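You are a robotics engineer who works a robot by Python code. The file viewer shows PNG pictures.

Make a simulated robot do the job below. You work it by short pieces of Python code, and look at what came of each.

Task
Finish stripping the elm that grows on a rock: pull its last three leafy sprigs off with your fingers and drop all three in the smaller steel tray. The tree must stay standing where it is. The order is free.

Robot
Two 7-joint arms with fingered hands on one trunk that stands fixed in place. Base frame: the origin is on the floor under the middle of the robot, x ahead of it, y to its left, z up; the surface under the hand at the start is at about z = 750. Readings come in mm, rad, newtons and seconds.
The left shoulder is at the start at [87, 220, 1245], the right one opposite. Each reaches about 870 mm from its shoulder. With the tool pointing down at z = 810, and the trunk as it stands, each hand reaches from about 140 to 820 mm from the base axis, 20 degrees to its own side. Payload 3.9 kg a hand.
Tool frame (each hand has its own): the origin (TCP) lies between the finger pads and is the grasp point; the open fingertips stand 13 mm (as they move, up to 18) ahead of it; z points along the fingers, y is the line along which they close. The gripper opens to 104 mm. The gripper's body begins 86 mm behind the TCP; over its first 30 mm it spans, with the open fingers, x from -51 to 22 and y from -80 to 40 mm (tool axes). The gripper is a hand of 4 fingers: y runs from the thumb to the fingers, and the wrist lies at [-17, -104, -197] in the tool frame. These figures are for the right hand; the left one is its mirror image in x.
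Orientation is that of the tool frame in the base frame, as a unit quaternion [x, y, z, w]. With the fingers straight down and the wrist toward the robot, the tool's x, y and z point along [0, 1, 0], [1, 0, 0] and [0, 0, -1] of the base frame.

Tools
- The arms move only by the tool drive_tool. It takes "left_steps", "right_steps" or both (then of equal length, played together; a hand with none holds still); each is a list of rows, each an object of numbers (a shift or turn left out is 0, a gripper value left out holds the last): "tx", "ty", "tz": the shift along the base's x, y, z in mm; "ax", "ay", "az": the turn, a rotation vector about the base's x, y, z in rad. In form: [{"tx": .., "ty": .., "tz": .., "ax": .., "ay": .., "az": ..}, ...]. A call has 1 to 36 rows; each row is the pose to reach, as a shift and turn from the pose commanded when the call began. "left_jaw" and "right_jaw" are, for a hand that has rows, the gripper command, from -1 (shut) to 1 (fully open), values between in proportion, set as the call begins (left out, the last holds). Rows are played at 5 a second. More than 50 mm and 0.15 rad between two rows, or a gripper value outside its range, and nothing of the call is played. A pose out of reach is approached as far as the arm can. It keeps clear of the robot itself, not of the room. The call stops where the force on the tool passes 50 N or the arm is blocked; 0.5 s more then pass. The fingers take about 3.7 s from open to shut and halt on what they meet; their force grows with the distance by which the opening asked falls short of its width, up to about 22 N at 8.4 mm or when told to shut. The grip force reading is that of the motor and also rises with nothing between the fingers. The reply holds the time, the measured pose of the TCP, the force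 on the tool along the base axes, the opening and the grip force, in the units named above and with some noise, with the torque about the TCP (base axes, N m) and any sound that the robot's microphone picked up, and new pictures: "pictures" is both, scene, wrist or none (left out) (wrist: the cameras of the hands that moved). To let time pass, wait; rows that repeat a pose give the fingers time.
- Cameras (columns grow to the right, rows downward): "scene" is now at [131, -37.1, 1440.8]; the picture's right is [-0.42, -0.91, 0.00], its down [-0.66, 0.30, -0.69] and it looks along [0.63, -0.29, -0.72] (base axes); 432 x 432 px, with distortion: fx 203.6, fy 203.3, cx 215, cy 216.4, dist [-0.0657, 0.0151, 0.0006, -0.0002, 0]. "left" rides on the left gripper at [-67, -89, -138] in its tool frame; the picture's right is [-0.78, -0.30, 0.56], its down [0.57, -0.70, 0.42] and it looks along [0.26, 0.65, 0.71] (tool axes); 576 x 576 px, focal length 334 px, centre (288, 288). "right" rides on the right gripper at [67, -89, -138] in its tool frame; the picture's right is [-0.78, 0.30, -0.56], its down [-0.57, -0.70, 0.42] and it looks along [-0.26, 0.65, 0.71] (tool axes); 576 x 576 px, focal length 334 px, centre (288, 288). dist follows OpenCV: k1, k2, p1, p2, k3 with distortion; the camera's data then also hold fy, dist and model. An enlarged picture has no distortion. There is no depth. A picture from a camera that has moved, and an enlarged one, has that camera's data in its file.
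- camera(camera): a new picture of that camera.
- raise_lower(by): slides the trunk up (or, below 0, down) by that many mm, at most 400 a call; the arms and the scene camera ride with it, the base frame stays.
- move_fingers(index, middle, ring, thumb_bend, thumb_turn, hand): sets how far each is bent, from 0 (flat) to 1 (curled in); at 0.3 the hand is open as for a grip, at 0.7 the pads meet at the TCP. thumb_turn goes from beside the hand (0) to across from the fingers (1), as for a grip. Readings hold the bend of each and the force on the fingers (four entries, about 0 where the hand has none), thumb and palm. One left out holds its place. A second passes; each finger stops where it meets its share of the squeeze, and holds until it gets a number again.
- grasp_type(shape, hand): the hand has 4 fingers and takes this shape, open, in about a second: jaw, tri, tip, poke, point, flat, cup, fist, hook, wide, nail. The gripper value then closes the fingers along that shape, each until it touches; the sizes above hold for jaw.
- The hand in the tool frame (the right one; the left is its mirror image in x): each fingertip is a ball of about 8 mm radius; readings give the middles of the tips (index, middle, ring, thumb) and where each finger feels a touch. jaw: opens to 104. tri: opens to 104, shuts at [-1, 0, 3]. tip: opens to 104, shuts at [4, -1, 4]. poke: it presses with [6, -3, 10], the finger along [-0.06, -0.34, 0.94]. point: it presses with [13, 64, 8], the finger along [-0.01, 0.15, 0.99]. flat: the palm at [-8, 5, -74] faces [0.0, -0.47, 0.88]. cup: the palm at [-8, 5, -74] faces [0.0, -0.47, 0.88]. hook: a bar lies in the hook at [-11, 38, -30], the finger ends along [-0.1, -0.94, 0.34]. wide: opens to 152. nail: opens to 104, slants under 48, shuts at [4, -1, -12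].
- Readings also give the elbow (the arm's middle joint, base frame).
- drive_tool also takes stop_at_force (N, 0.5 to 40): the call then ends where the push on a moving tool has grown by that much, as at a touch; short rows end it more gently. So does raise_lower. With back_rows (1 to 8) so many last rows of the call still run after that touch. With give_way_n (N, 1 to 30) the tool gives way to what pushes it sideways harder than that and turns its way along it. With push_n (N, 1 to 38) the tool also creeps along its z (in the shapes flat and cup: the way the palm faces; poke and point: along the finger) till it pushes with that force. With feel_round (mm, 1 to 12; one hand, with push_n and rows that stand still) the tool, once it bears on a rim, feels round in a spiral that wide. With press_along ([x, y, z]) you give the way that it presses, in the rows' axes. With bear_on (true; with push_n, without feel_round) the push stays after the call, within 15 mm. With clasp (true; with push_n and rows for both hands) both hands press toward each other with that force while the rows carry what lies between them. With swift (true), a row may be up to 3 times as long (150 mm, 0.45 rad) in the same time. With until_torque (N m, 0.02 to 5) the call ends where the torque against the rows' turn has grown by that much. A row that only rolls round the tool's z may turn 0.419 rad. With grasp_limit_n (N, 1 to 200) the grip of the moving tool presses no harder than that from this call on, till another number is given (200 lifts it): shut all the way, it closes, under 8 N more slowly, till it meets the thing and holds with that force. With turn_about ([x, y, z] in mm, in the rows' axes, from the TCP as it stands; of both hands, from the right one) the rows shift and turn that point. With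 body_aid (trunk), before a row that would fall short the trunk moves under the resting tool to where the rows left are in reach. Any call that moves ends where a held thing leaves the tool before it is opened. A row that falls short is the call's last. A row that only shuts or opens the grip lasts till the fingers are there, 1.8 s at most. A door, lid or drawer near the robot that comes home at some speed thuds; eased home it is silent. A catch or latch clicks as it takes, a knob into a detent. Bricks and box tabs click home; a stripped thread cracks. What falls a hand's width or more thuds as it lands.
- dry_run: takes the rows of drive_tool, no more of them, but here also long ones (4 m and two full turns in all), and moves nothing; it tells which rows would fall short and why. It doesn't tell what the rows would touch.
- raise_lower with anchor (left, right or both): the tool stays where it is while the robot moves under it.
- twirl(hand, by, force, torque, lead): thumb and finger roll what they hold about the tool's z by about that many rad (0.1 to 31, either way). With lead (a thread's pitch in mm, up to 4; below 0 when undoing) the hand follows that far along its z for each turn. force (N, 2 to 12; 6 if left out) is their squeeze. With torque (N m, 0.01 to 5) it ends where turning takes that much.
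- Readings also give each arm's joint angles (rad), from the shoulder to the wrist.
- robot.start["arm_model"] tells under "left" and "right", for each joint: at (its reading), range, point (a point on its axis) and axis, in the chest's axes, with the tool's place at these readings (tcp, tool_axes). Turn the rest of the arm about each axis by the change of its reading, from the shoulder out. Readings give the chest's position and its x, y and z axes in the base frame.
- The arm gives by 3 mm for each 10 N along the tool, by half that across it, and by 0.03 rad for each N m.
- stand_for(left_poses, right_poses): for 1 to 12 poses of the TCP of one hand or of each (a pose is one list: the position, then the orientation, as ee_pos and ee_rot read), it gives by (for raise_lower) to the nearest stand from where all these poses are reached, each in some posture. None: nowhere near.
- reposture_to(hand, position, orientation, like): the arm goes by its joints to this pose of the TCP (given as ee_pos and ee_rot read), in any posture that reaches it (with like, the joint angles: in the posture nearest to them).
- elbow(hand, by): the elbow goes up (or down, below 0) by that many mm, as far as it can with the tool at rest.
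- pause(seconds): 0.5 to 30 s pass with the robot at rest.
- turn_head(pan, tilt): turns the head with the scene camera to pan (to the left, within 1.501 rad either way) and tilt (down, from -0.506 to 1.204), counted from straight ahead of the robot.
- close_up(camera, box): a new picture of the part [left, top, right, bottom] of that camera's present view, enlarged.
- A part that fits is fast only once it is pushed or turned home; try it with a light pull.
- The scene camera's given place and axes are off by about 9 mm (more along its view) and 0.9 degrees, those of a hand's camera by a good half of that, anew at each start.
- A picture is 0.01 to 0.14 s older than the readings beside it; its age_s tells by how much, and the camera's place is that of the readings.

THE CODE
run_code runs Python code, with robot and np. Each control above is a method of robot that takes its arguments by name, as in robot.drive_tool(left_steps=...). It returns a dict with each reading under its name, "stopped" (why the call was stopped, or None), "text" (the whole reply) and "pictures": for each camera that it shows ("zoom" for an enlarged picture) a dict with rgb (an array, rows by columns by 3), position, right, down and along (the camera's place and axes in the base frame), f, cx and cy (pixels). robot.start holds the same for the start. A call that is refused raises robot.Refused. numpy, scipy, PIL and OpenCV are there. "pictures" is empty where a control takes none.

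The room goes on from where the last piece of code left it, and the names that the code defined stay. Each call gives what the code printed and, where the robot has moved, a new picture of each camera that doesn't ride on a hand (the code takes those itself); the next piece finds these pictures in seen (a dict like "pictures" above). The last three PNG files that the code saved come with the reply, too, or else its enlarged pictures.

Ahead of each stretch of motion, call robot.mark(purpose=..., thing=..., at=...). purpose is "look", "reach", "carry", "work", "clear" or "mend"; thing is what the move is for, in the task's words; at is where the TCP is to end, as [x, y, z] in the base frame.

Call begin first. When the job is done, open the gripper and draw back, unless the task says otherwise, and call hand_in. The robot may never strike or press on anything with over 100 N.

Request:
begin()

```text
The code runs in /workdir/runs/start0.
clock: 0.0
left_ee_pos: [582.4, 169.2, 1195.4]
left_ee_rot: [0.707, 0.707, -0.001, 0.001]
left_wrist_force: [-0.1, 0.5, 0.8]
left_wrist_torque: [0.0, 0.0, 0.0]
left_finger_gap: 103.8
left_gripper_force: 0.1
left_shape: jaw
left_bend: [0.3, 0.3, 0.3, 0.3, 0.98]
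left_finger forces: [0.1, 0.0, 0.1, 0.0, 0.1, 0.1]
left_fingertips: [[-13.0, 58.5, 2.5], [10.8, 59.5, 3.8], [34.4, 60.1, 0.0], [0.7, -60.1, 1.6]]
left_joint angles: [0.97, 0.939, -0.466, 2.068, 0.951, -1.794, 0.944]
left_elbow: [299.3, 407.0, 1185.6]
right_ee_pos: [510.7, -327.3, 1205.8]
right_ee_rot: [0.707, 0.707, 0.001, 0.0]
right_wrist_force: [0.3, 0.2, -0.7]
right_wrist_torque: [0.0, 0.02, 0.01]
right_finger_gap: 103.5
right_gripper_force: 0.1
right_shape: jaw
right_bend: [0.3, 0.3, 0.3, 0.3, 0.98]
right_finger forces: [0.0, 0.1, 0.0, 0.0, 0.0, 0.1]
right_fingertips: [[11.7, 58.6, 3.2], [-10.5, 60.4, 3.9], [-34.7, 59.1, -0.4], [-0.4, -59.6, 0.4]]
right_joint angles: [0.255, 1.7, 0.161, 2.22, 1.491, -1.328, 0.764]
right_elbow: [116.4, -507.0, 1291.2]
trunk travel left (down, up): [-690.0, 250.0]
chest position: [0.9, 0.4, 1236.8]
chest axes: [[1.0, -0.0002, -0.0001], [0.0002, 1.0, 0.0], [0.0001, 0.0, 1.0]]
head pan, tilt: [-0.429, 0.81]
at 0 s; pictures: scene
```

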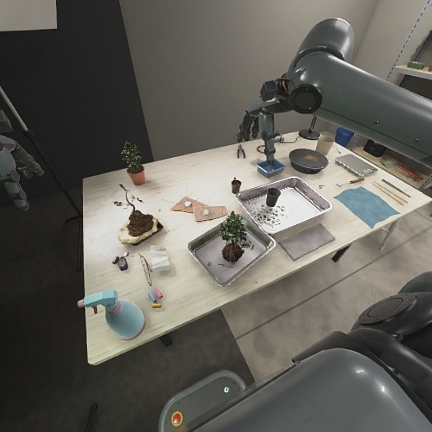

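```python
from PIL import Image
import json
def save(p,name,scale=1):
    im=Image.fromarray(p['rgb'].astype(np.uint8))
    if scale!=1: im=im.resize((int(im.width*scale),int(im.height*scale)),Image.LANCZOS)
    im.save(name)
print(robot.start.keys())
r=robot.close_up(camera='scene',box=[100,170,180,250]); z1=r['pictures']['zoom']; save(z1,'z1.png')
print({k:v for k,v in z1.items() if k!='rgb'}, z1['rgb'].shape)
r=robot.close_up(camera='scene',box=[170,150,350,330]); z2=r['pictures']['zoom']; save(z2,'z2.png')
r=robot.close_up(camera='scene',box=[260,100,432,272]); z3=r['pictures']['zoom']; save(z3,'z3.png')
print(robot.start['arm_model'])
```

```text
dict_keys(['stopped', 'text', 'clock', 'left_ee_pos', 'left_ee_rot', 'left_wrist_force', 'left_wrist_torque', 'left_finger_gap', 'left_gripper_force', 'left_shape', 'left_bend', 'left_finger forces', 'left_fingertips', 'left_joint angles', 'left_elbow', 'right_ee_pos', 'right_ee_rot', 'right_wrist_force', 'right_wrist_torque', 'right_finger_gap', 'right_gripper_force', 'right_shape', 'right_bend', 'right_finger forces', 'right_fingertips', 'right_joint angles', 'right_elbow', 'trunk travel left (down, up)', 'chest position', 'chest axes', 'head pan, tilt', 'pictures', 'arm_model'])
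{'position': array([ 131. ,  -37.1, 1440.8]), 'right': array([-0.4161, -0.9093,  0.    ]), 'down': array([-0.6588,  0.3015, -0.6893]), 'along': array([ 0.6268, -0.2868, -0.7245]), 'f': 1063.5, 'cx': 614.9, 'cy': 250.7, 'age_s': 0.017} (432, 432, 3)
{'left': {'at': [0.97023, 0.93934, -0.46565, 2.06734, 0.95068, -1.79437, 0.94457], 'range': [[-1.15192, 2.96706], [-0.40143, 2.56563], [-2.56563, 2.56563], [0.03491, 2.51327], [-2.86234, 2.86234], [-2.00713, 2.00713], [-3.00197, 3.00197]], 'point': [[69.9, 153.6, 0.0], [86.8, 220.4, 8.6], [144.3, 281.5, -13.7], [299.9, 408.6, -52.2], [362.8, 333.5, 4.3], [477.4, 186.4, 155.1], [510.5, 186.4, 111.2]], 'axis': [[0.0, -0.9553, -0.2955], [0.565, -0.2438, 0.7883], [-0.6621, -0.704, 0.2568], [0.1862, -0.4865, -0.8536], [-0.3228, 0.7903, -0.5209], [-0.647, -0.5859, -0.4879], [-0.602, -0.0001, 0.7985]], 'slides': [False, False, False, False, False, False, False], 'tcp': [581.9, 169.6, -41.4], 'tool_axes': [[0.0001, 1.0, 0.0002], [1.0, -0.0001, 0.0003], [0.0003, 0.0002, -1.0]]}, 'right': {'at': [0.25429, 1.70065, 0.16092, 2.21988, 1.48981, -1.32889, 0.76428], 'range': [[-1.15192, 2.96706], [-0.40143, 2.56563], [-2.56563, 2.56563], [0.03491, 2.51327], [-2.86234, 2.86234], [-2.00713, 2.00713], [-3.00197, 3.00197]], 'point': [[69.9, -153.5, 0.0], [75.0, -222.8, 0.7], [78.7, -308.7, 12.4], [114.6, -506.3, 51.3], [208.9, -454.8, 86.7], [406.0, -343.5, 165.7], [439.1, -343.5, 121.8]], 'axis': [[0.0, -0.9553, 0.2955], [-0.9678, -0.0743, -0.2404], [0.0426, -0.99, 0.1348], [-0.3999, 0.1067, 0.9103], [0.7036, 0.6722, 0.2303], [0.553, -0.7216, 0.4164], [0.6017, 0.0003, -0.7987]], 'slides': [False, False, False, False, False, False, False], 'tcp': [510.4, -326.6, -30.9], 'tool_axes': [[-0.0005, 1.0, -0.0001], [1.0, 0.0005, -0.0001], [-0.0001, -0.0001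, -1.0]]}}
at 0 s; pictures: z1.png, z2.png, z3.png
```

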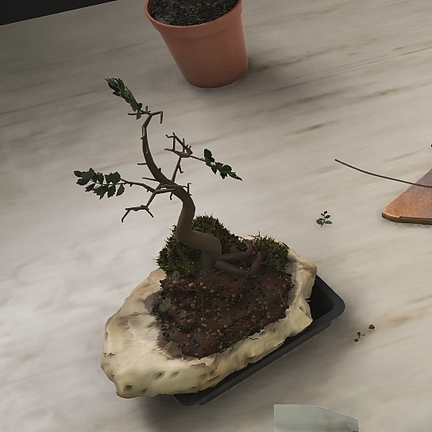

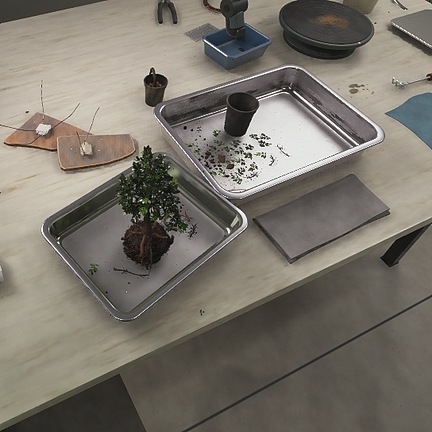

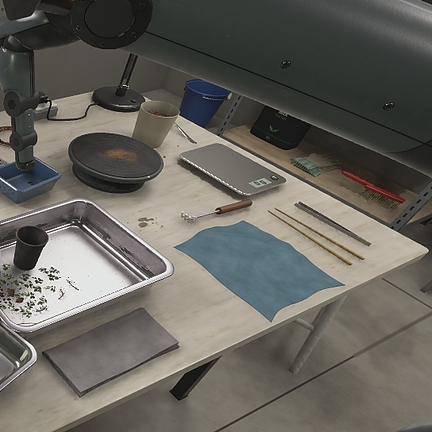

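```python
r=robot.camera(camera='left'); L0=r['pictures']['left']; save(L0,'L0.png',1.5)
print({k:v for k,v in L0.items() if k!='rgb'})
r=robot.camera(camera='right'); R0=r['pictures']['right']; save(R0,'R0.png',1.5)
print({k:v for k,v in R0.items() if k!='rgb'})
r=robot.camera(camera='scene'); S0=r['pictures']['scene']; save(S0,'S0.png',2.2)
print({k:v for k,v in S0.items() if k!='rgb'})
```

```text
{'position': array([ 493.8,  101.4, 1333.9]), 'right': array([-0.2965, -0.7758, -0.557 ]), 'down': array([-0.7014,  0.5727, -0.4243]), 'along': array([ 0.6482,  0.2649, -0.714 ]), 'f': 334.2, 'cx': 288.0, 'cy': 288.0, 'age_s': 0.017}
{'position': array([ 420.4, -259.3, 1343.9]), 'right': array([ 0.2972, -0.7766,  0.5555]), 'down': array([-0.7019, -0.5721, -0.4243]), 'along': array([ 0.6473, -0.2639, -0.7151]), 'f': 334.2, 'cx': 288.0, 'cy': 288.0, 'age_s': 0.042}
{'position': array([ 131. ,  -37.1, 1440.8]), 'right': array([-0.4161, -0.9093,  0.    ]), 'down': array([-0.6588,  0.3015, -0.6893]), 'along': array([ 0.6268, -0.2868, -0.7245]), 'f': 203.6, 'cx': 215.0, 'cy': 216.4, 'fy': 203.3, 'dist': array([-0.0657,  0.0151,  0.0006, -0.0002,  0.    ]), 'model': 'radial', 'age_s': 0.017}
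at 0 s; pictures: L0.png, R0.png, S0.png
```

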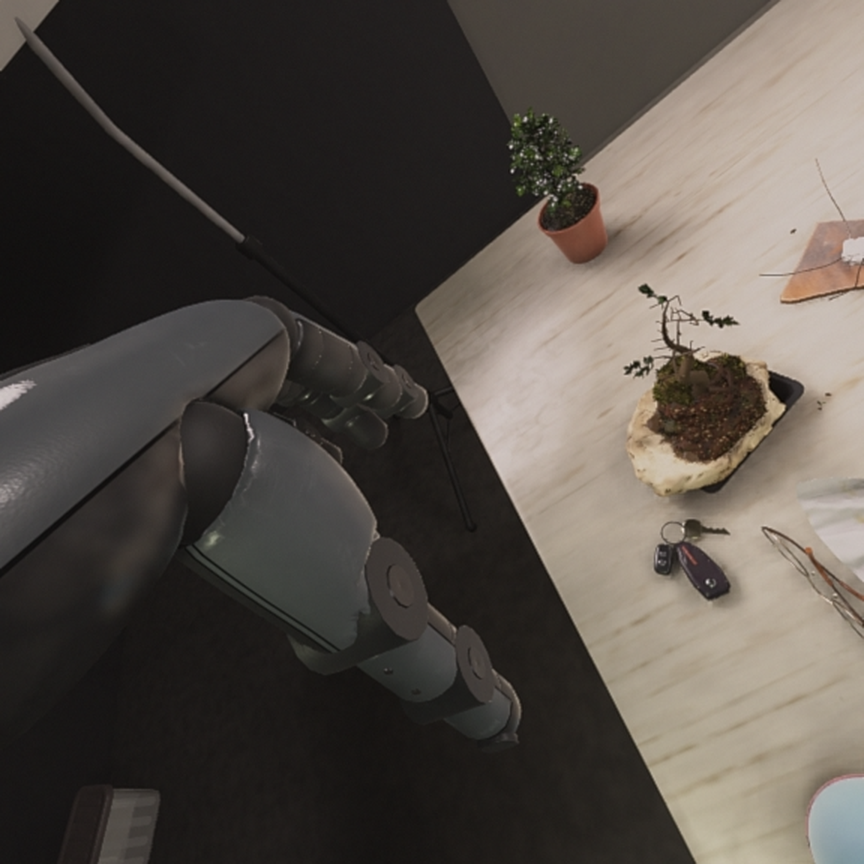

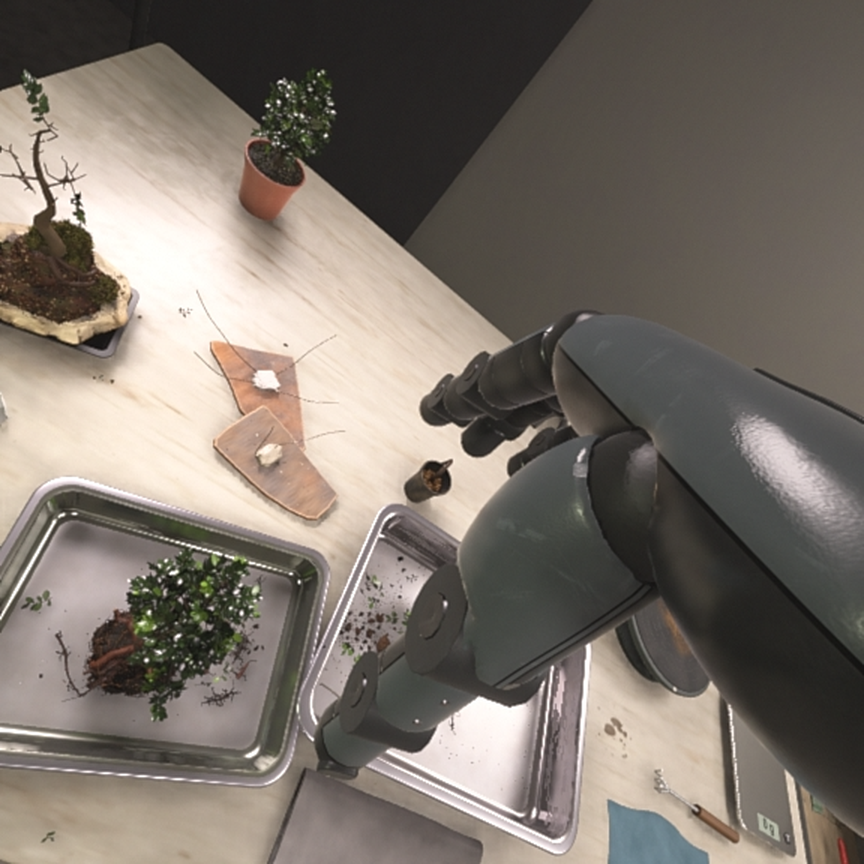

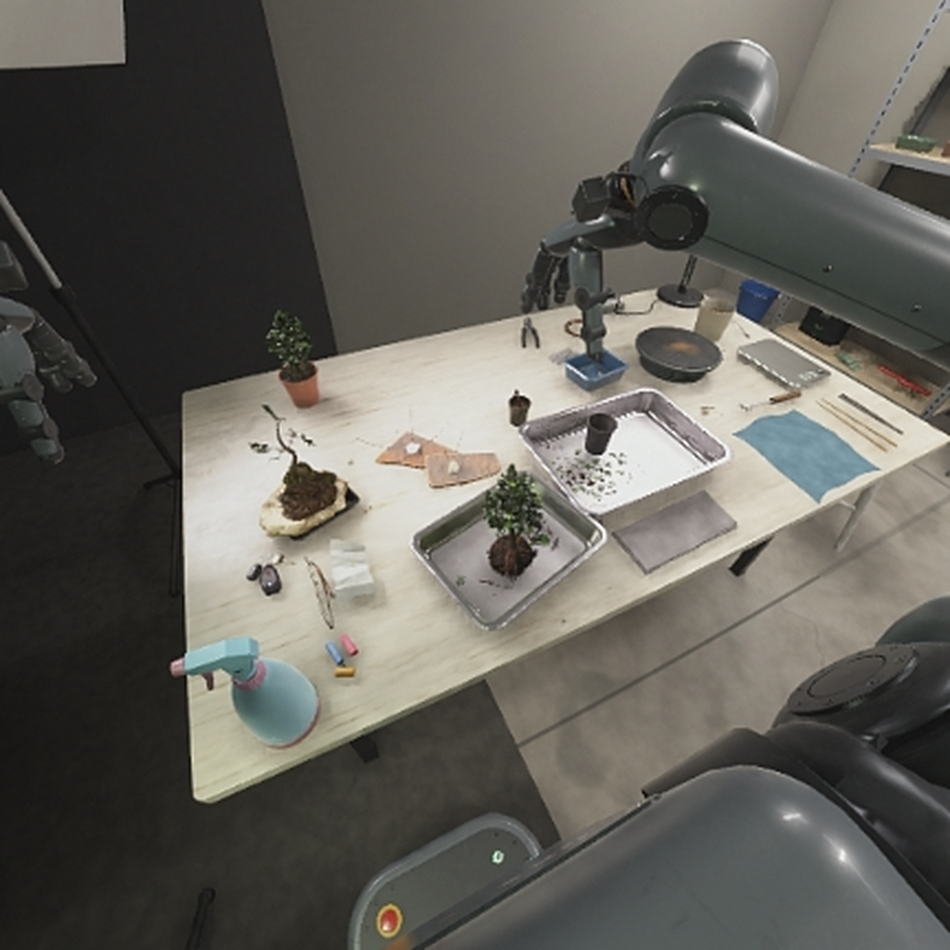

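```python
def cu(cam,box,name,scale=1):
    p=robot.close_up(camera=cam,box=box)['pictures']['zoom']; save(p,name,scale); return p
zs=cu('scene',[105,175,155,225],'zs.png',2.2)
zl=cu('left',[405,180,501,276],'zl.png',1.65)
zr=cu('right',[0,40,130,170],'zr.png',1.65)
for p in (zs,zl,zr): print(p['rgb'].shape,p['f'],p['cx'],p['cy'])
```

```text
(432, 432, 3) 1691.2 933.2 355.7
(576, 576, 3) 2005.1 -702.0 648.0
(576, 576, 3) 1480.7 1276.1 1098.8
at 0 s; pictures: zs.png, zl.png, zr.png
```

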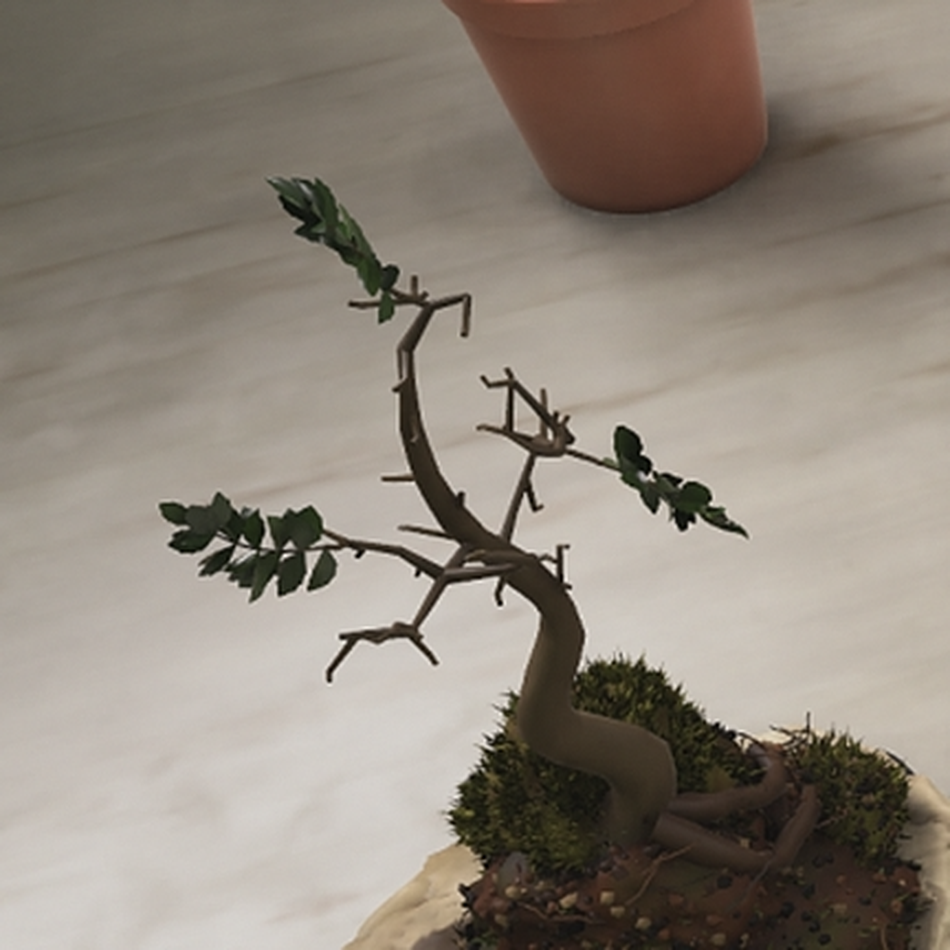

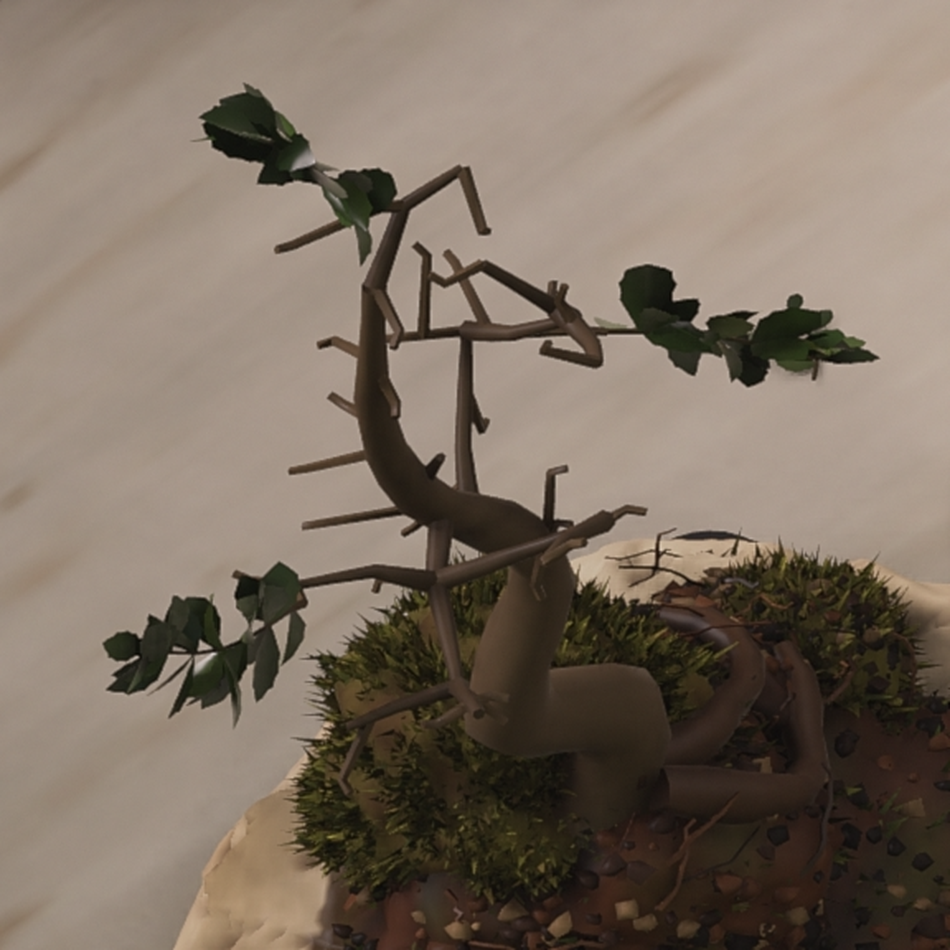

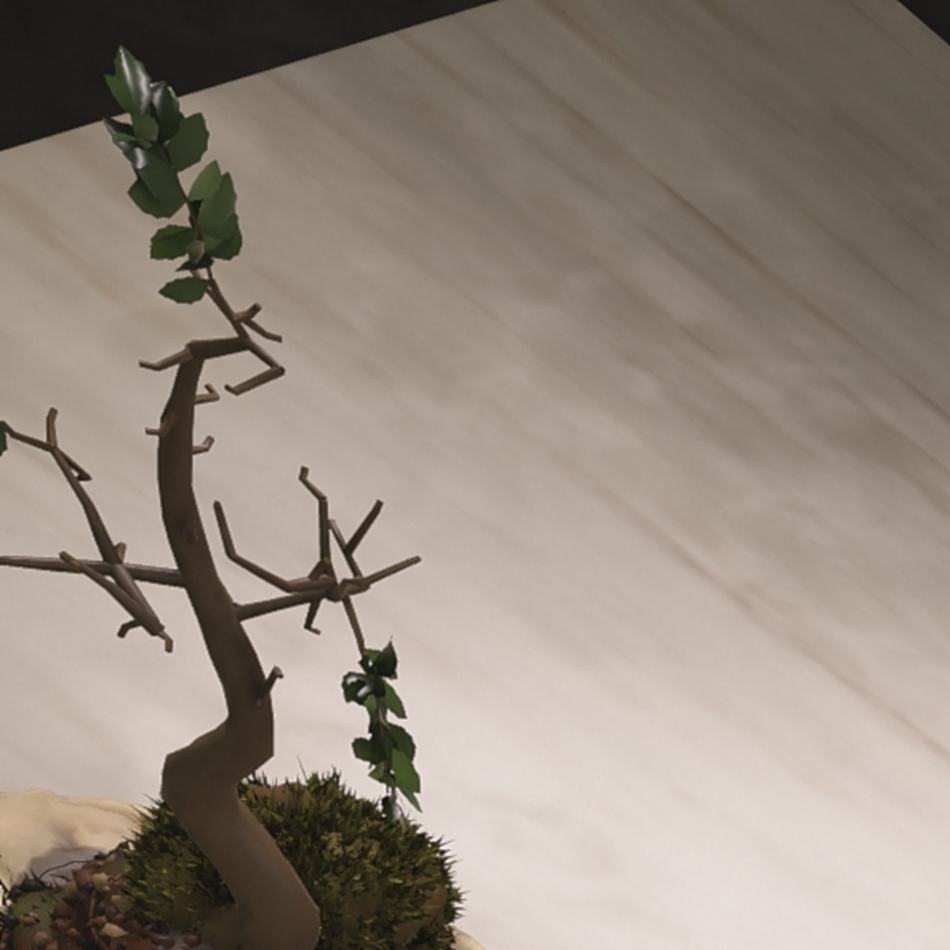

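```python
from scipy.spatial.transform import Rotation as Rot
from scipy.optimize import least_squares
import cv2
np.set_printoptions(precision=2,suppress=True,linewidth=150)
def ray(p,u,v,s=1):
    u=(u+.5)/s-.5; v=(v+.5)/s-.5
    if 'dist' in p:
        K=np.array([[p['f'],0,p['cx']],[0,p['fy'],p['cy']],[0,0,1]])
        x,y=cv2.undistortPoints(np.array([[[u,v]]],float),K,np.array(p['dist']))[0,0]
    else: x,y=(u-p['cx'])/p['f'],(v-p['cy'])/p['f']
    d=np.array(p['along'])+x*np.array(p['right'])+y*np.array(p['down'])
    return np.array(p['position'],float),d/np.linalg.norm(d)
def tri(rays):
    A=np.zeros((3,3));b=np.zeros(3)
    for o,d in rays:
        M=np.eye(3)-np.outer(d,d);A+=M;b+=M@o
    X=np.linalg.solve(A,b)
    return X,[np.linalg.norm(np.cross(X-o,d)) for o,d in rays]
def onz(p,u,v,z,s=1):
    o,d=ray(p,u,v,s); return o+d*(z-o[2])/d[2]
def proj(p,X,s=1):
    q=np.array(X)-p['position']; z=q@p['along']
    return (np.array([p['cx']+p['f']*(q@p['right'])/z,p['cy']+p['f']*(q@p['down'])/z])+.5)*s-.5
pts={'a':[(465,334),(486,232),(228,388)],
'b':[(468,297),(464,169),(283,371)],
'c':[(430,305),(403,205),(246,343)],
'd':[(350,304),(277,249),(257,307)],
'e':[(405,350),(373,287),(192,349)],
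'e2':[(394,390),(393,346),(140,364)],
'top_tip':[(267,180),(200,117),(121,45)],
'R_tip':[(747,536),(878,357),(420,811)],
'R_base':[(612,464),(637,331),(364,652)],
'i':[(443,575),(436,579),(118,568)],
'L_base':[(322,548),(300,600),(5,428)],
'k':[(567,546),(566,468),(281,674)],
}
cams=[(zs,2.2),(zl,1.65),(zr,1.65)]
for k,v in pts.items():
    rs=[ray(c,*uv,s) for (c,s),uv in zip(cams,v)]
    X,e=tri(rs); print(k,X,np.array(e),tri(rs[1:])[0],tri(rs[:2])[0])
```

```text
a [748.69   3.95 994.34] [4.54 5.95 3.48] [747.81   1.19 996.38] [747.36   4.68 998.05]
b [756.25   1.3  996.94] [4.82 5.91 3.3 ] [755.31  -1.6  999.05] [ 753.81    2.23 1001.46]
c [757.58   8.28 996.12] [4.71 6.01 3.63] [756.64   5.4  998.09] [ 755.51    9.11 1000.54]
d [771.72  20.13 988.98] [7.2  5.54 3.95] [770.69  15.79 989.95] [ 759.75   22.33 1002.17]
e [755.37  15.32 989.47] [4.68 6.07 3.45] [754.36  12.43 991.71] [754.03  15.95 993.16]
e2 [748.46  18.45 986.61] [5.45 6.59 3.46] [747.32  15.06 989.25] [746.32  19.21 991.13]
top_tip [ 754.88   25.92 1033.2 ] [4.65 5.77 2.89] [ 753.88   23.01 1035.4 ] [ 752.31   26.54 1037.29]
R_tip [745.83 -32.82 933.27] [5.75 5.47 1.31] [744.65 -35.89 937.08] [742.69 -31.63 937.48]
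R_base [758.41 -12.59 948.27] [5.11 5.62 2.89] [757.41 -15.58 950.66] [755.6  -11.45 953.23]
i [749.    23.45 940.11] [5.4  6.53 3.61] [747.8   20.05 942.88] [747.8   24.09 944.11]
L_base [746.86  40.52 956.08] [6.21 7.19 3.89] [745.45  36.47 959.12] [744.63  41.18 961.28]
k [757.41   0.81 931.99] [5.19 6.31 3.6 ] [756.31  -2.31 934.56] [756.03   1.64 936.14]
at 0 s; pictures: none, as the robot has not moved
```

```python
zs2=cu('scene',[110,130,240,260],'zs2.png',2.2)
zl2=cu('left',[330,60,576,346],'zl2.png',1.65)
zr2=cu('right',[0,40,260,360],'zr2.png',1.65)
for p in (zs2,zl2,zr2): print(p['rgb'].shape,p['f'],p['cx'],p['cy'])
```

```text
(432, 432, 3) 658.9 349.7 288.1
(576, 576, 3) 673.0 -4.0 459.2
(576, 576, 3) 601.5 518.4 446.4
at 0 s; pictures: zs2.png, zl2.png, zr2.png
```

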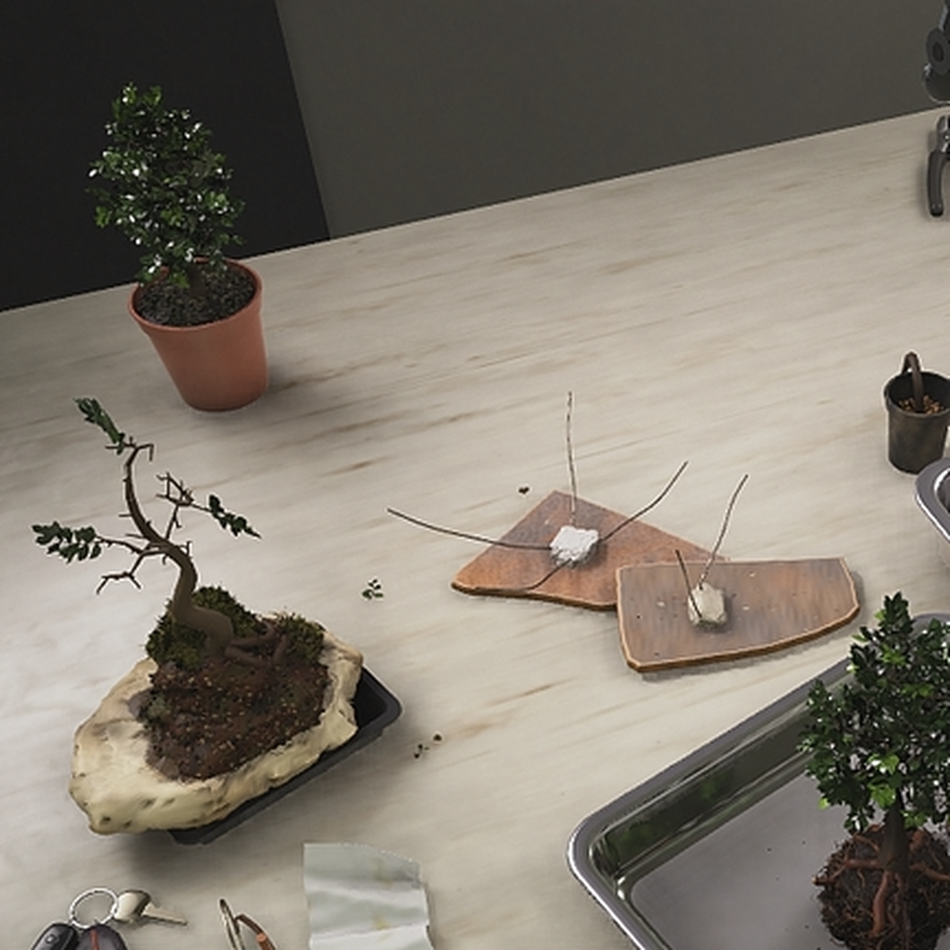

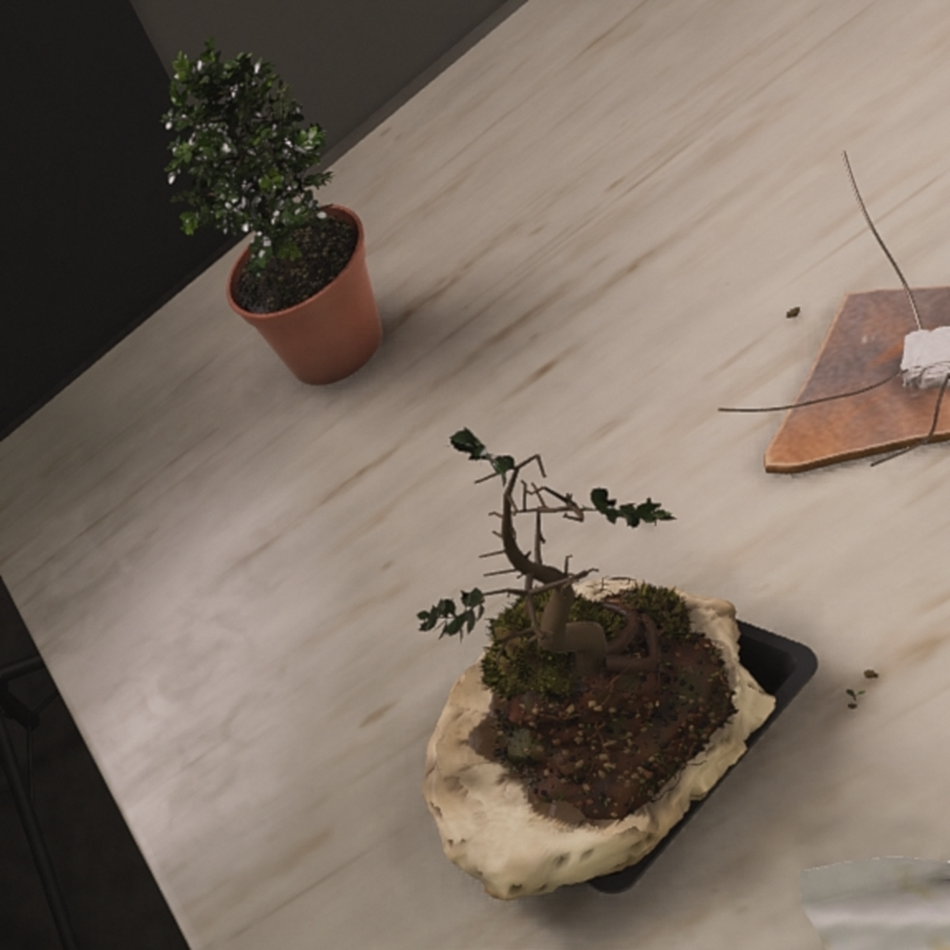

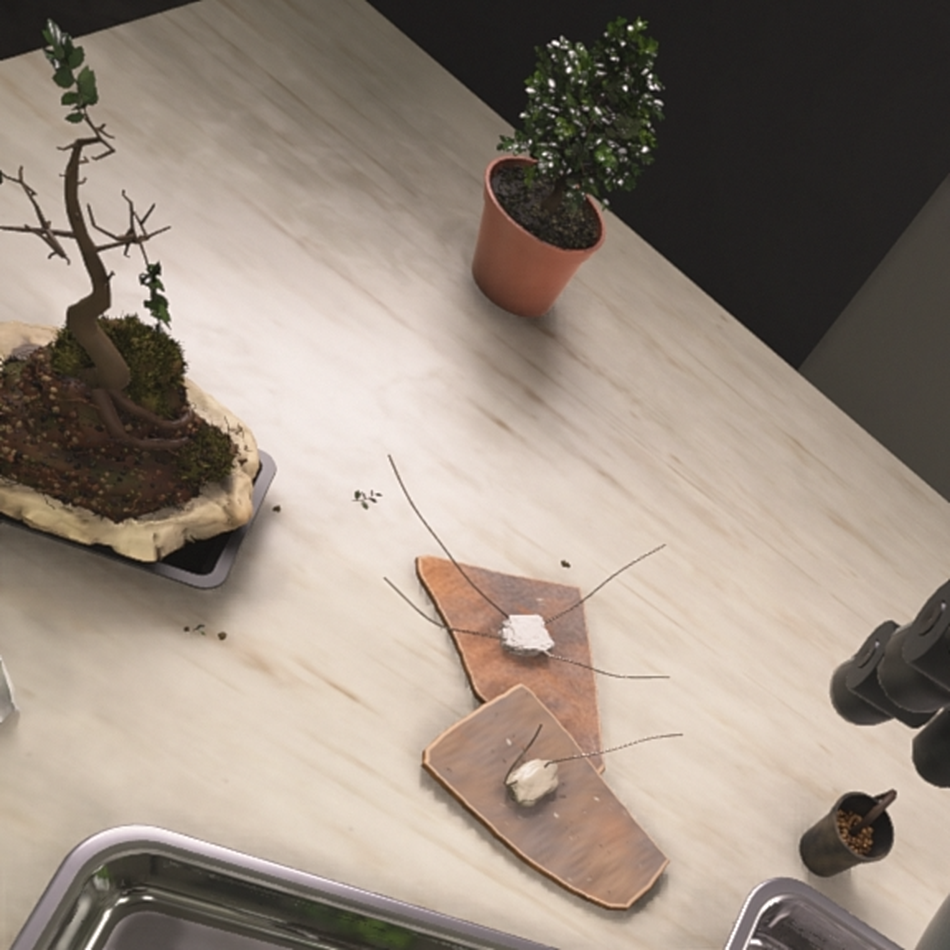

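```python
obs=[] # (point, camname, pic, u,v, scale)
for k,v in pts.items():
    if k in('d','top_tip','R_tip','L_base','e2'): continue
    for (c,s),uv,n in zip(cams,v,'slr'): obs.append((k,n,c,*uv,s))
p2={'w1':[(388,510),(719,410),(389,455)],'w2':[(570,392),(844,151),(665,545)],'w3':[(686,462),None,(669,677)],'w4':[(746,475),None,(682,735)],
'cr1':[(523,490),(793,313),(565,564)],'cr2':[(437,737),(871,674),(222,636)],'cr3':[(417,755),(852,705),(187,629)],'w5':[(677,550),None,(541,724)]}
for k,v in p2.items():
    for (c,s),uv,n in zip([(zs2,2.2),(zl2,1.65),(zr2,1.65)],v,'slr'):
        if uv: obs.append((k,n,c,*uv,s))
cal={n:np.zeros(6) for n in 'slr'}
def corr(p,n,c=None):
    c=cal[n] if c is None else c
    R=np.array([p['right'],p['down'],p['along']]).T
    R2=R@Rot.from_rotvec(c[3:]).as_matrix()
    q=dict(p); q['position']=np.array(p['position'])+R@c[:3]; q['right'],q['down'],q['along']=R2.T
    return q
def BA(obs,zk={},verbose=True):
    names=sorted(set(o[0] for o in obs))
    X0=[tri([ray(o[2],*o[3:6]) for o in obs if o[0]==k])[0] for k in names]
    def f(x):
        cs={n:x[6*i:6*i+6] for i,n in enumerate('slr')}; X=dict(zip(names,x[18:].reshape(-1,3)))
        res=[]
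        for k,n,p,u,v,s in obs:
            o,d=ray(corr(p,n,cs[n]),u,v,s); res+=list(np.cross(X[k]-o,d)/0.6)
        for n,(a,b) in zip('slr',[(6,.009),(3,.005),(3,.005)]): res+=list(cs[n][:3]/a)+list(cs[n][3:]/b)
        for k,z in zk.items(): res.append((X[k][2]-z)/5)
        return np.array(res)
    s=least_squares(f,np.r_[np.zeros(18),np.ravel(X0)],x_scale=np.r_[np.tile([1,1,1,.002,.002,.002],3),np.ones(3*len(names))])
    for i,n in enumerate('slr'): cal[n]=s.x[6*i:6*i+6]
    X=dict(zip(names,s.x[18:].reshape(-1,3)))
    e=np.linalg.norm(s.fun[:3*len(obs)].reshape(-1,3),axis=1)*.6
    if verbose:
        for n in 'slr': print(n,cal[n][:3],np.degrees(cal[n][3:]))
        for k in names: print(k,X[k],np.array([e[i] for i,o in enumerate(obs) if o[0]==k]))
    return X
X=BA(obs,{'cr2':752})
for k,v in pts.items():
    rs=[ray(corr(c,n),*uv,s) for (c,s),uv,n in zip(cams,v,'slr')]
    P,e=tri(rs); print(k,P,np.array(e))
print('Ltip',tri([ray(corr(zs,'s'),160,507,2.2),ray(corr(zl,'l'),103,642,1.65)]))
print('Lmid',tri([ray(corr(zs,'s'),235,545,2.2),ray(corr(zl,'l'),193,655,1.65)]))
print('Lb',tri([ray(corr(zs,'s'),322,548,2.2),ray(corr(zl,'l'),300,602,1.65)]))
for uv in [(42,226),(122,322),(249,222),(160,150)]: print('small',onz(corr(z2,'s'),*uv,795))
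for uv in [(154,108),(230,200),(385,136),(292,66)]: print('big',onz(corr(z2,'s'),*uv,795))
print(tri([ray(corr(zs2,'s'),572,858,2.2),ray(corr(zr2,'r'),105,829,1.65)]))
```

```text
s [-0.15 -6.53  0.52] [-0.32  0.54 -0.04]
l [-0.43  4.61 -1.56] [-0.01 -0.06  0.22]
r [ 1.85 -0.4   3.26] [ 0.12  0.23 -0.02]
R_base [762.3  -15.47 943.2 ] [0.19 0.72 0.87]
a [752.56   1.22 989.73] [0.27 0.23 0.24]
b [760.21  -1.48 992.3 ] [0.09 0.07 0.05]
c [761.62   5.59 991.43] [0.15 0.26 0.35]
cr1 [ 928.44 -216.34  752.15] [0.22 0.39 0.18]
cr2 [729.6  -96.19 753.93] [0.37 0.3  0.21]
cr3 [721.91 -81.06 753.15] [0.19 0.29 0.11]
e [759.41  12.71 984.71] [0.26 0.28 0.24]
i [752.97  21.   934.85] [0.27 0.21 0.1 ]
k [761.4   -1.9  926.65] [0.13 0.08 0.11]
w1 [ 833.45 -110.47  849.78] [0.1  0.06 0.06]
w2 [ 952.73 -265.98  807.6 ] [0.27 0.15 0.2 ]
w3 [ 872.16 -321.59  785.08] [0.05 0.05]
w4 [ 827.24 -348.01  798.47] [0.39 0.39]
w5 [ 758.62 -269.04  818.62] [0.29 0.29]
a [752.56   1.22 989.73] [0.27 0.23 0.24]
b [760.21  -1.48 992.3 ] [0.09 0.07 0.05]
c [761.62   5.59 991.43] [0.15 0.26 0.35]
d [776.1   17.57 984.02] [2.82 2.03 1.66]
e [759.41  12.71 984.71] [0.26 0.28 0.24]
e2 [752.43  15.9  981.84] [0.55 0.57 0.15]
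top_tip [ 759.04   23.39 1028.81] [0.37 0.21 0.21]
R_tip [749.36 -35.87 928.28] [1.41 1.58 2.85]
R_base [762.3  -15.47 943.2 ] [0.19 0.72 0.87]
i [752.97  21.   934.85] [0.27 0.21 0.1 ]
L_base [750.92  38.26 950.92] [1.1  0.92 0.54]
k [761.4   -1.9  926.65] [0.13 0.08 0.11]
Ltip (array([747.74,  61.51, 972.97]), [np.float64(0.2807985173273273), np.float64(0.2807985173272294)])
Lmid (array([747.75,  52.73, 959.67]), [np.float64(0.09658127011260338), np.float64(0.09658127011255792)])
Lb (array([749.37,  38.54, 952.76]), [np.float64(0.7635993484895729), np.float64(0.763599348489647)])
small [ 592.3  -137.55  795.  ]
small [ 387.07 -185.75  795.  ]
small [ 454.1  -458.51  795.  ]
small [ 665.61 -405.19  795.  ]
big [ 779.7  -454.93  795.  ]
big [ 506.78 -456.87  795.  ]
big [ 512.3  -835.73  795.  ]
big [ 777.75 -823.56  795.  ]
(array([ 594.51, -135.38,  781.42]), [np.float64(2.5005142137141374), np.float64(2.5005142137141956)])
at 0 s; pictures: none, as the robot has not moved
```

```python
zr3=cu('right',[0,40,64,104],'zr3.png',1.65)
zl3=cu('left',[418,182,466,230],'zl3.png',1.65)
zs3=cu('scene',[115,180,139,204],'zs3.png',2.2)
def T(*a): 
    P,e=tri([ray(corr(p,n),u,v,s) for p,n,u,v,s in a]); return P,np.array(e)
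print(T((zs2,'s',400,708,2.2),(zl2,'l',816,660,1.65),(zr2,'r',210,587,1.65)))
print(T((zs2,'s',195,840,2.2),(zl2,'l',615,890,1.65)))
print(T((zs2,'s',100,832,2.2),(zl2,'l',500,897,1.65)))
print(onz(corr(zr2,'r'),275,460,775,1.65))
print(T((zs,'s',630,835,2.2),(zl,'l',615,810,1.65)))
for P in ([760,14,1017],[755,-30,940],[500,-205,830]):
    d=np.array(P)-robot.start['right_ee_pos']
    print(robot.dry_run(right_steps=[dict(tx=d[0],ty=d[1],tz=d[2])])['text'])
for P in ([760,22,1017],[748,56,964],[500,-205,830]):
    d=np.array(P)-robot.start['left_ee_pos']
    print(robot.dry_run(left_steps=[dict(tx=d[0],ty=d[1],tz=d[2])])['text'])
```

```text
(array([739.48, -79.3 , 777.19]), array([1.13, 0.85, 0.6 ]))
(array([698.73,  51.03, 770.16]), array([1.6, 1.6]))
(array([720.63,  95.82, 777.97]), array([0.15, 0.15]))
[838.61 -46.87 775.  ]
(array([760.22,   7.51, 845.23]), array([0.04, 0.04]))
every row is in reach
right fingertips at the last pose, as now bent (base frame): [[819.0, 27.0, 1014.0], [820.0, 4.0, 1013.0], [819.0, -20.0, 1017.0], [700.0, 15.0, 1016.0]]
every row is in reach
right fingertips at the last pose, as now bent (base frame): [[814.0, -17.0, 937.0], [815.0, -40.0, 936.0], [814.0, -64.0, 940.0], [695.0, -29.0, 939.0]]
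every row is in reach
right fingertips at the last pose, as now bent (base frame): [[559.0, -192.0, 827.0], [560.0, -215.0, 826.0], [559.0, -239.0, 830.0], [440.0, -204.0, 829.0]]
every row is in reach
left fingertips at the last pose, as now bent (base frame): [[819.0, 10.0, 1014.0], [820.0, 33.0, 1013.0], [820.0, 57.0, 1017.0], [700.0, 22.0, 1016.0]]
every row is in reach
left fingertips at the last pose, as now bent (base frame): [[807.0, 44.0, 961.0], [808.0, 67.0, 960.0], [808.0, 91.0, 964.0], [688.0, 56.0, 963.0]]
every row is in reach
left fingertips at the last pose, as now bent (base frame): [[559.0, -217.0, 827.0], [560.0, -194.0, 826.0], [560.0, -170.0, 830.0], [440.0, -205.0, 829.0]]
at 0 s; pictures: scene, zr3.png, zl3.png, zs3.png
```

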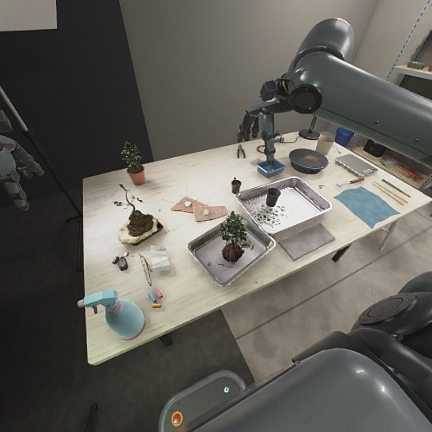

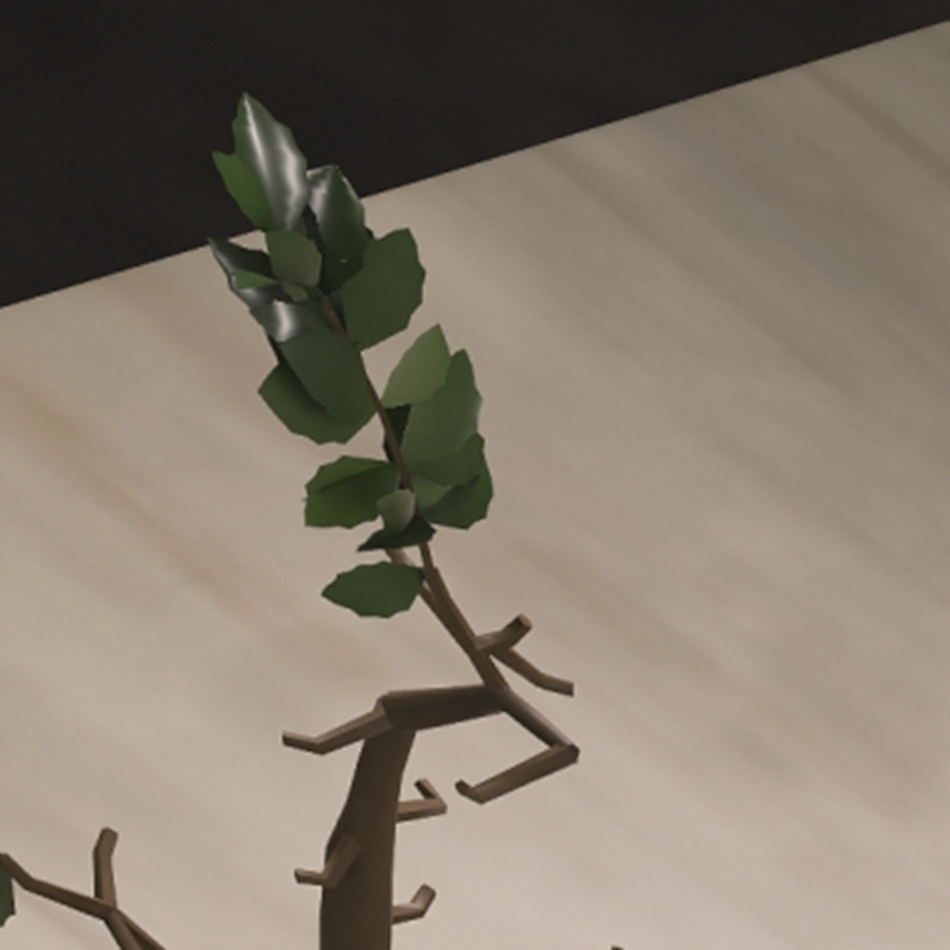

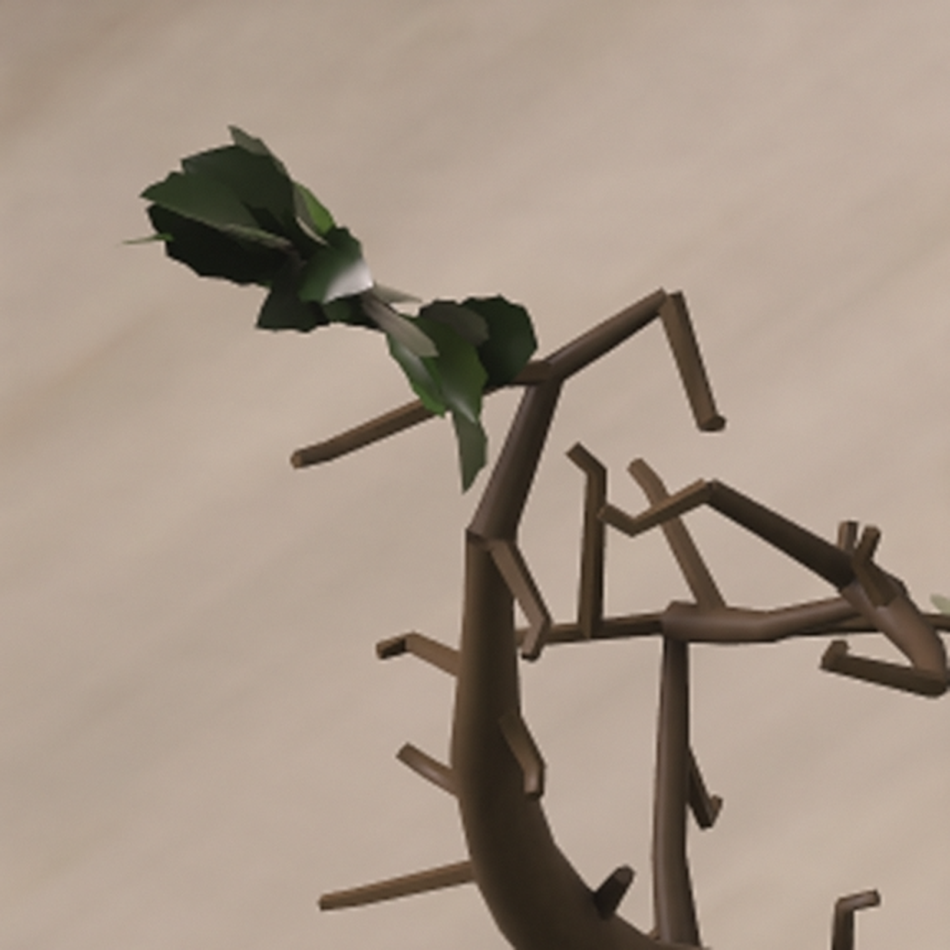

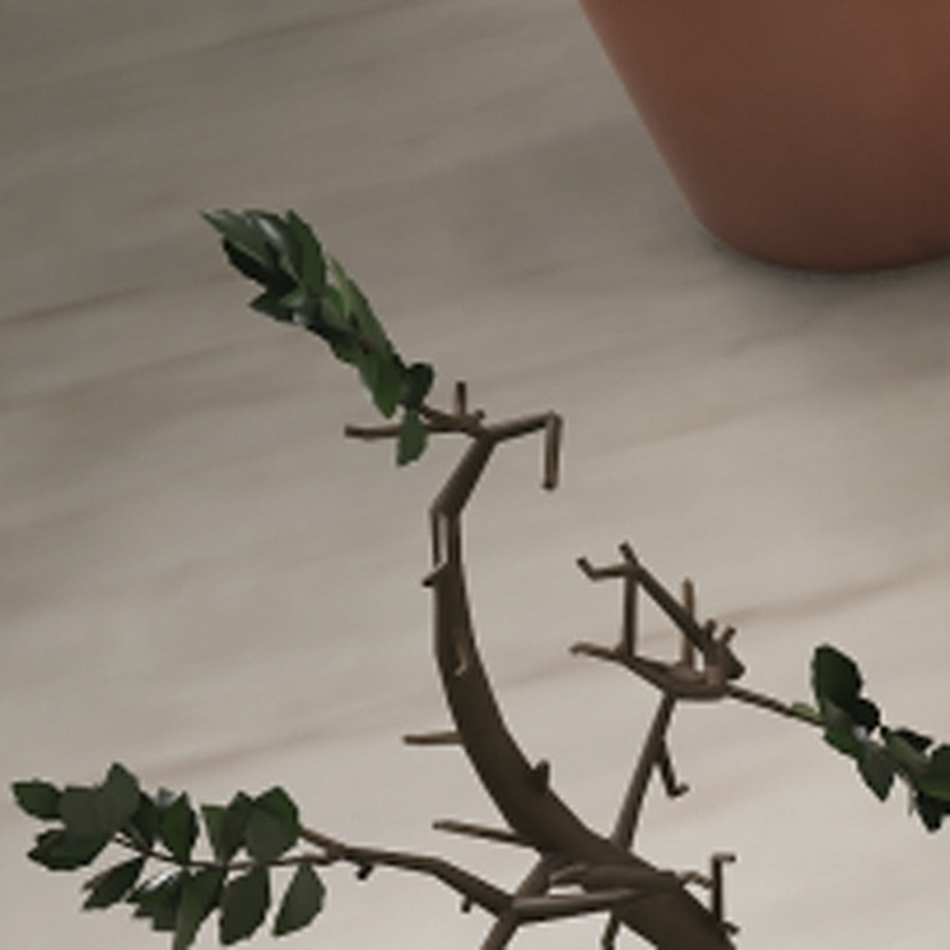

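```python
print(T((zr3,'r',425,570,1.65),(zl3,'l',452,400,1.65),(zs3,'s',408,410,2.2)))
print(T((zr3,'r',378,400,1.65),(zl3,'l',368,305,1.65),(zs3,'s',335,325,2.2)))
print(T((zr3,'r',295,230,1.65),(zl3,'l',290,247,1.65),(zs3,'s',272,258,2.2)))
robot.mark(purpose='reach',thing='top leafy sprig of the elm',at=[761,12,1016])
r=robot.grasp_type(shape='tip',hand='right'); print(r['text'])
R1=robot.camera(camera='right')['pictures']['right']; save(R1,'R1.png',1.5)
s1=cu('scene',[220,80,320,180],'s1.png',2)
```

```text
(array([760.65,  11.86, 997.41]), array([0.73, 0.84, 0.22]))
(array([ 759.51,   14.87, 1010.56]), array([0.73, 0.94, 0.67]))
(array([ 756.3 ,   18.29, 1022.58]), array([0.64, 0.96, 0.35]))
clock: 0.9
left_ee_pos: [582.3, 169.3, 1195.5]
left_ee_rot: [0.707, 0.707, -0.001, 0.001]
left_wrist_force: [-0.2, 0.5, -0.1]
left_wrist_torque: [0.01, 0.02, 0.02]
left_finger_gap: 103.8
left_gripper_force: 0.0
left_shape: jaw
left_bend: [0.3, 0.3, 0.3, 0.3, 0.98]
left_finger forces: [0.0, 0.0, 0.0, 0.0, 0.0, 0.0]
left_fingertips: [[-13.0, 58.5, 2.5], [10.8, 59.5, 3.8], [34.4, 60.1, 0.0], [0.7, -60.1, 1.6]]
left_joint angles: [0.97, 0.939, -0.466, 2.068, 0.951, -1.794, 0.944]
left_elbow: [299.3, 407.0, 1185.6]
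right_ee_pos: [510.7, -327.2, 1205.9]
right_ee_rot: [0.707, 0.707, 0.001, 0.0]
right_wrist_force: [-1.2, -0.2, 0.2]
right_wrist_torque: [-0.04, 0.02, 0.01]
right_finger_gap: 97.9
right_gripper_force: 0.0
right_shape: tip
right_bend: [0.32, 0.9, 0.93, 0.3, 0.98]
right_finger forces: [0.0, 0.0, 0.0, 0.0, 0.0, 0.1]
right_fingertips: [[11.7, 57.5, 2.5], [-10.8, -3.9, -41.1], [-29.3, -6.8, -51.7], [-0.4, -59.6, 0.4]]
right_joint angles: [0.255, 1.7, 0.161, 2.22, 1.491, -1.328, 0.764]
right_elbow: [116.4, -507.0, 1291.2]
trunk travel left (down, up): [-690.0, 250.0]
chest position: [0.8, 0.4, 1236.8]
chest axes: [[1.0, 0.0001, 0.0], [-0.0001, 1.0, 0.0], [0.0, 0.0, 1.0]]
head pan, tilt: [-0.429, 0.81]
at 1 s; pictures: scene, R1.png, s1.png
```

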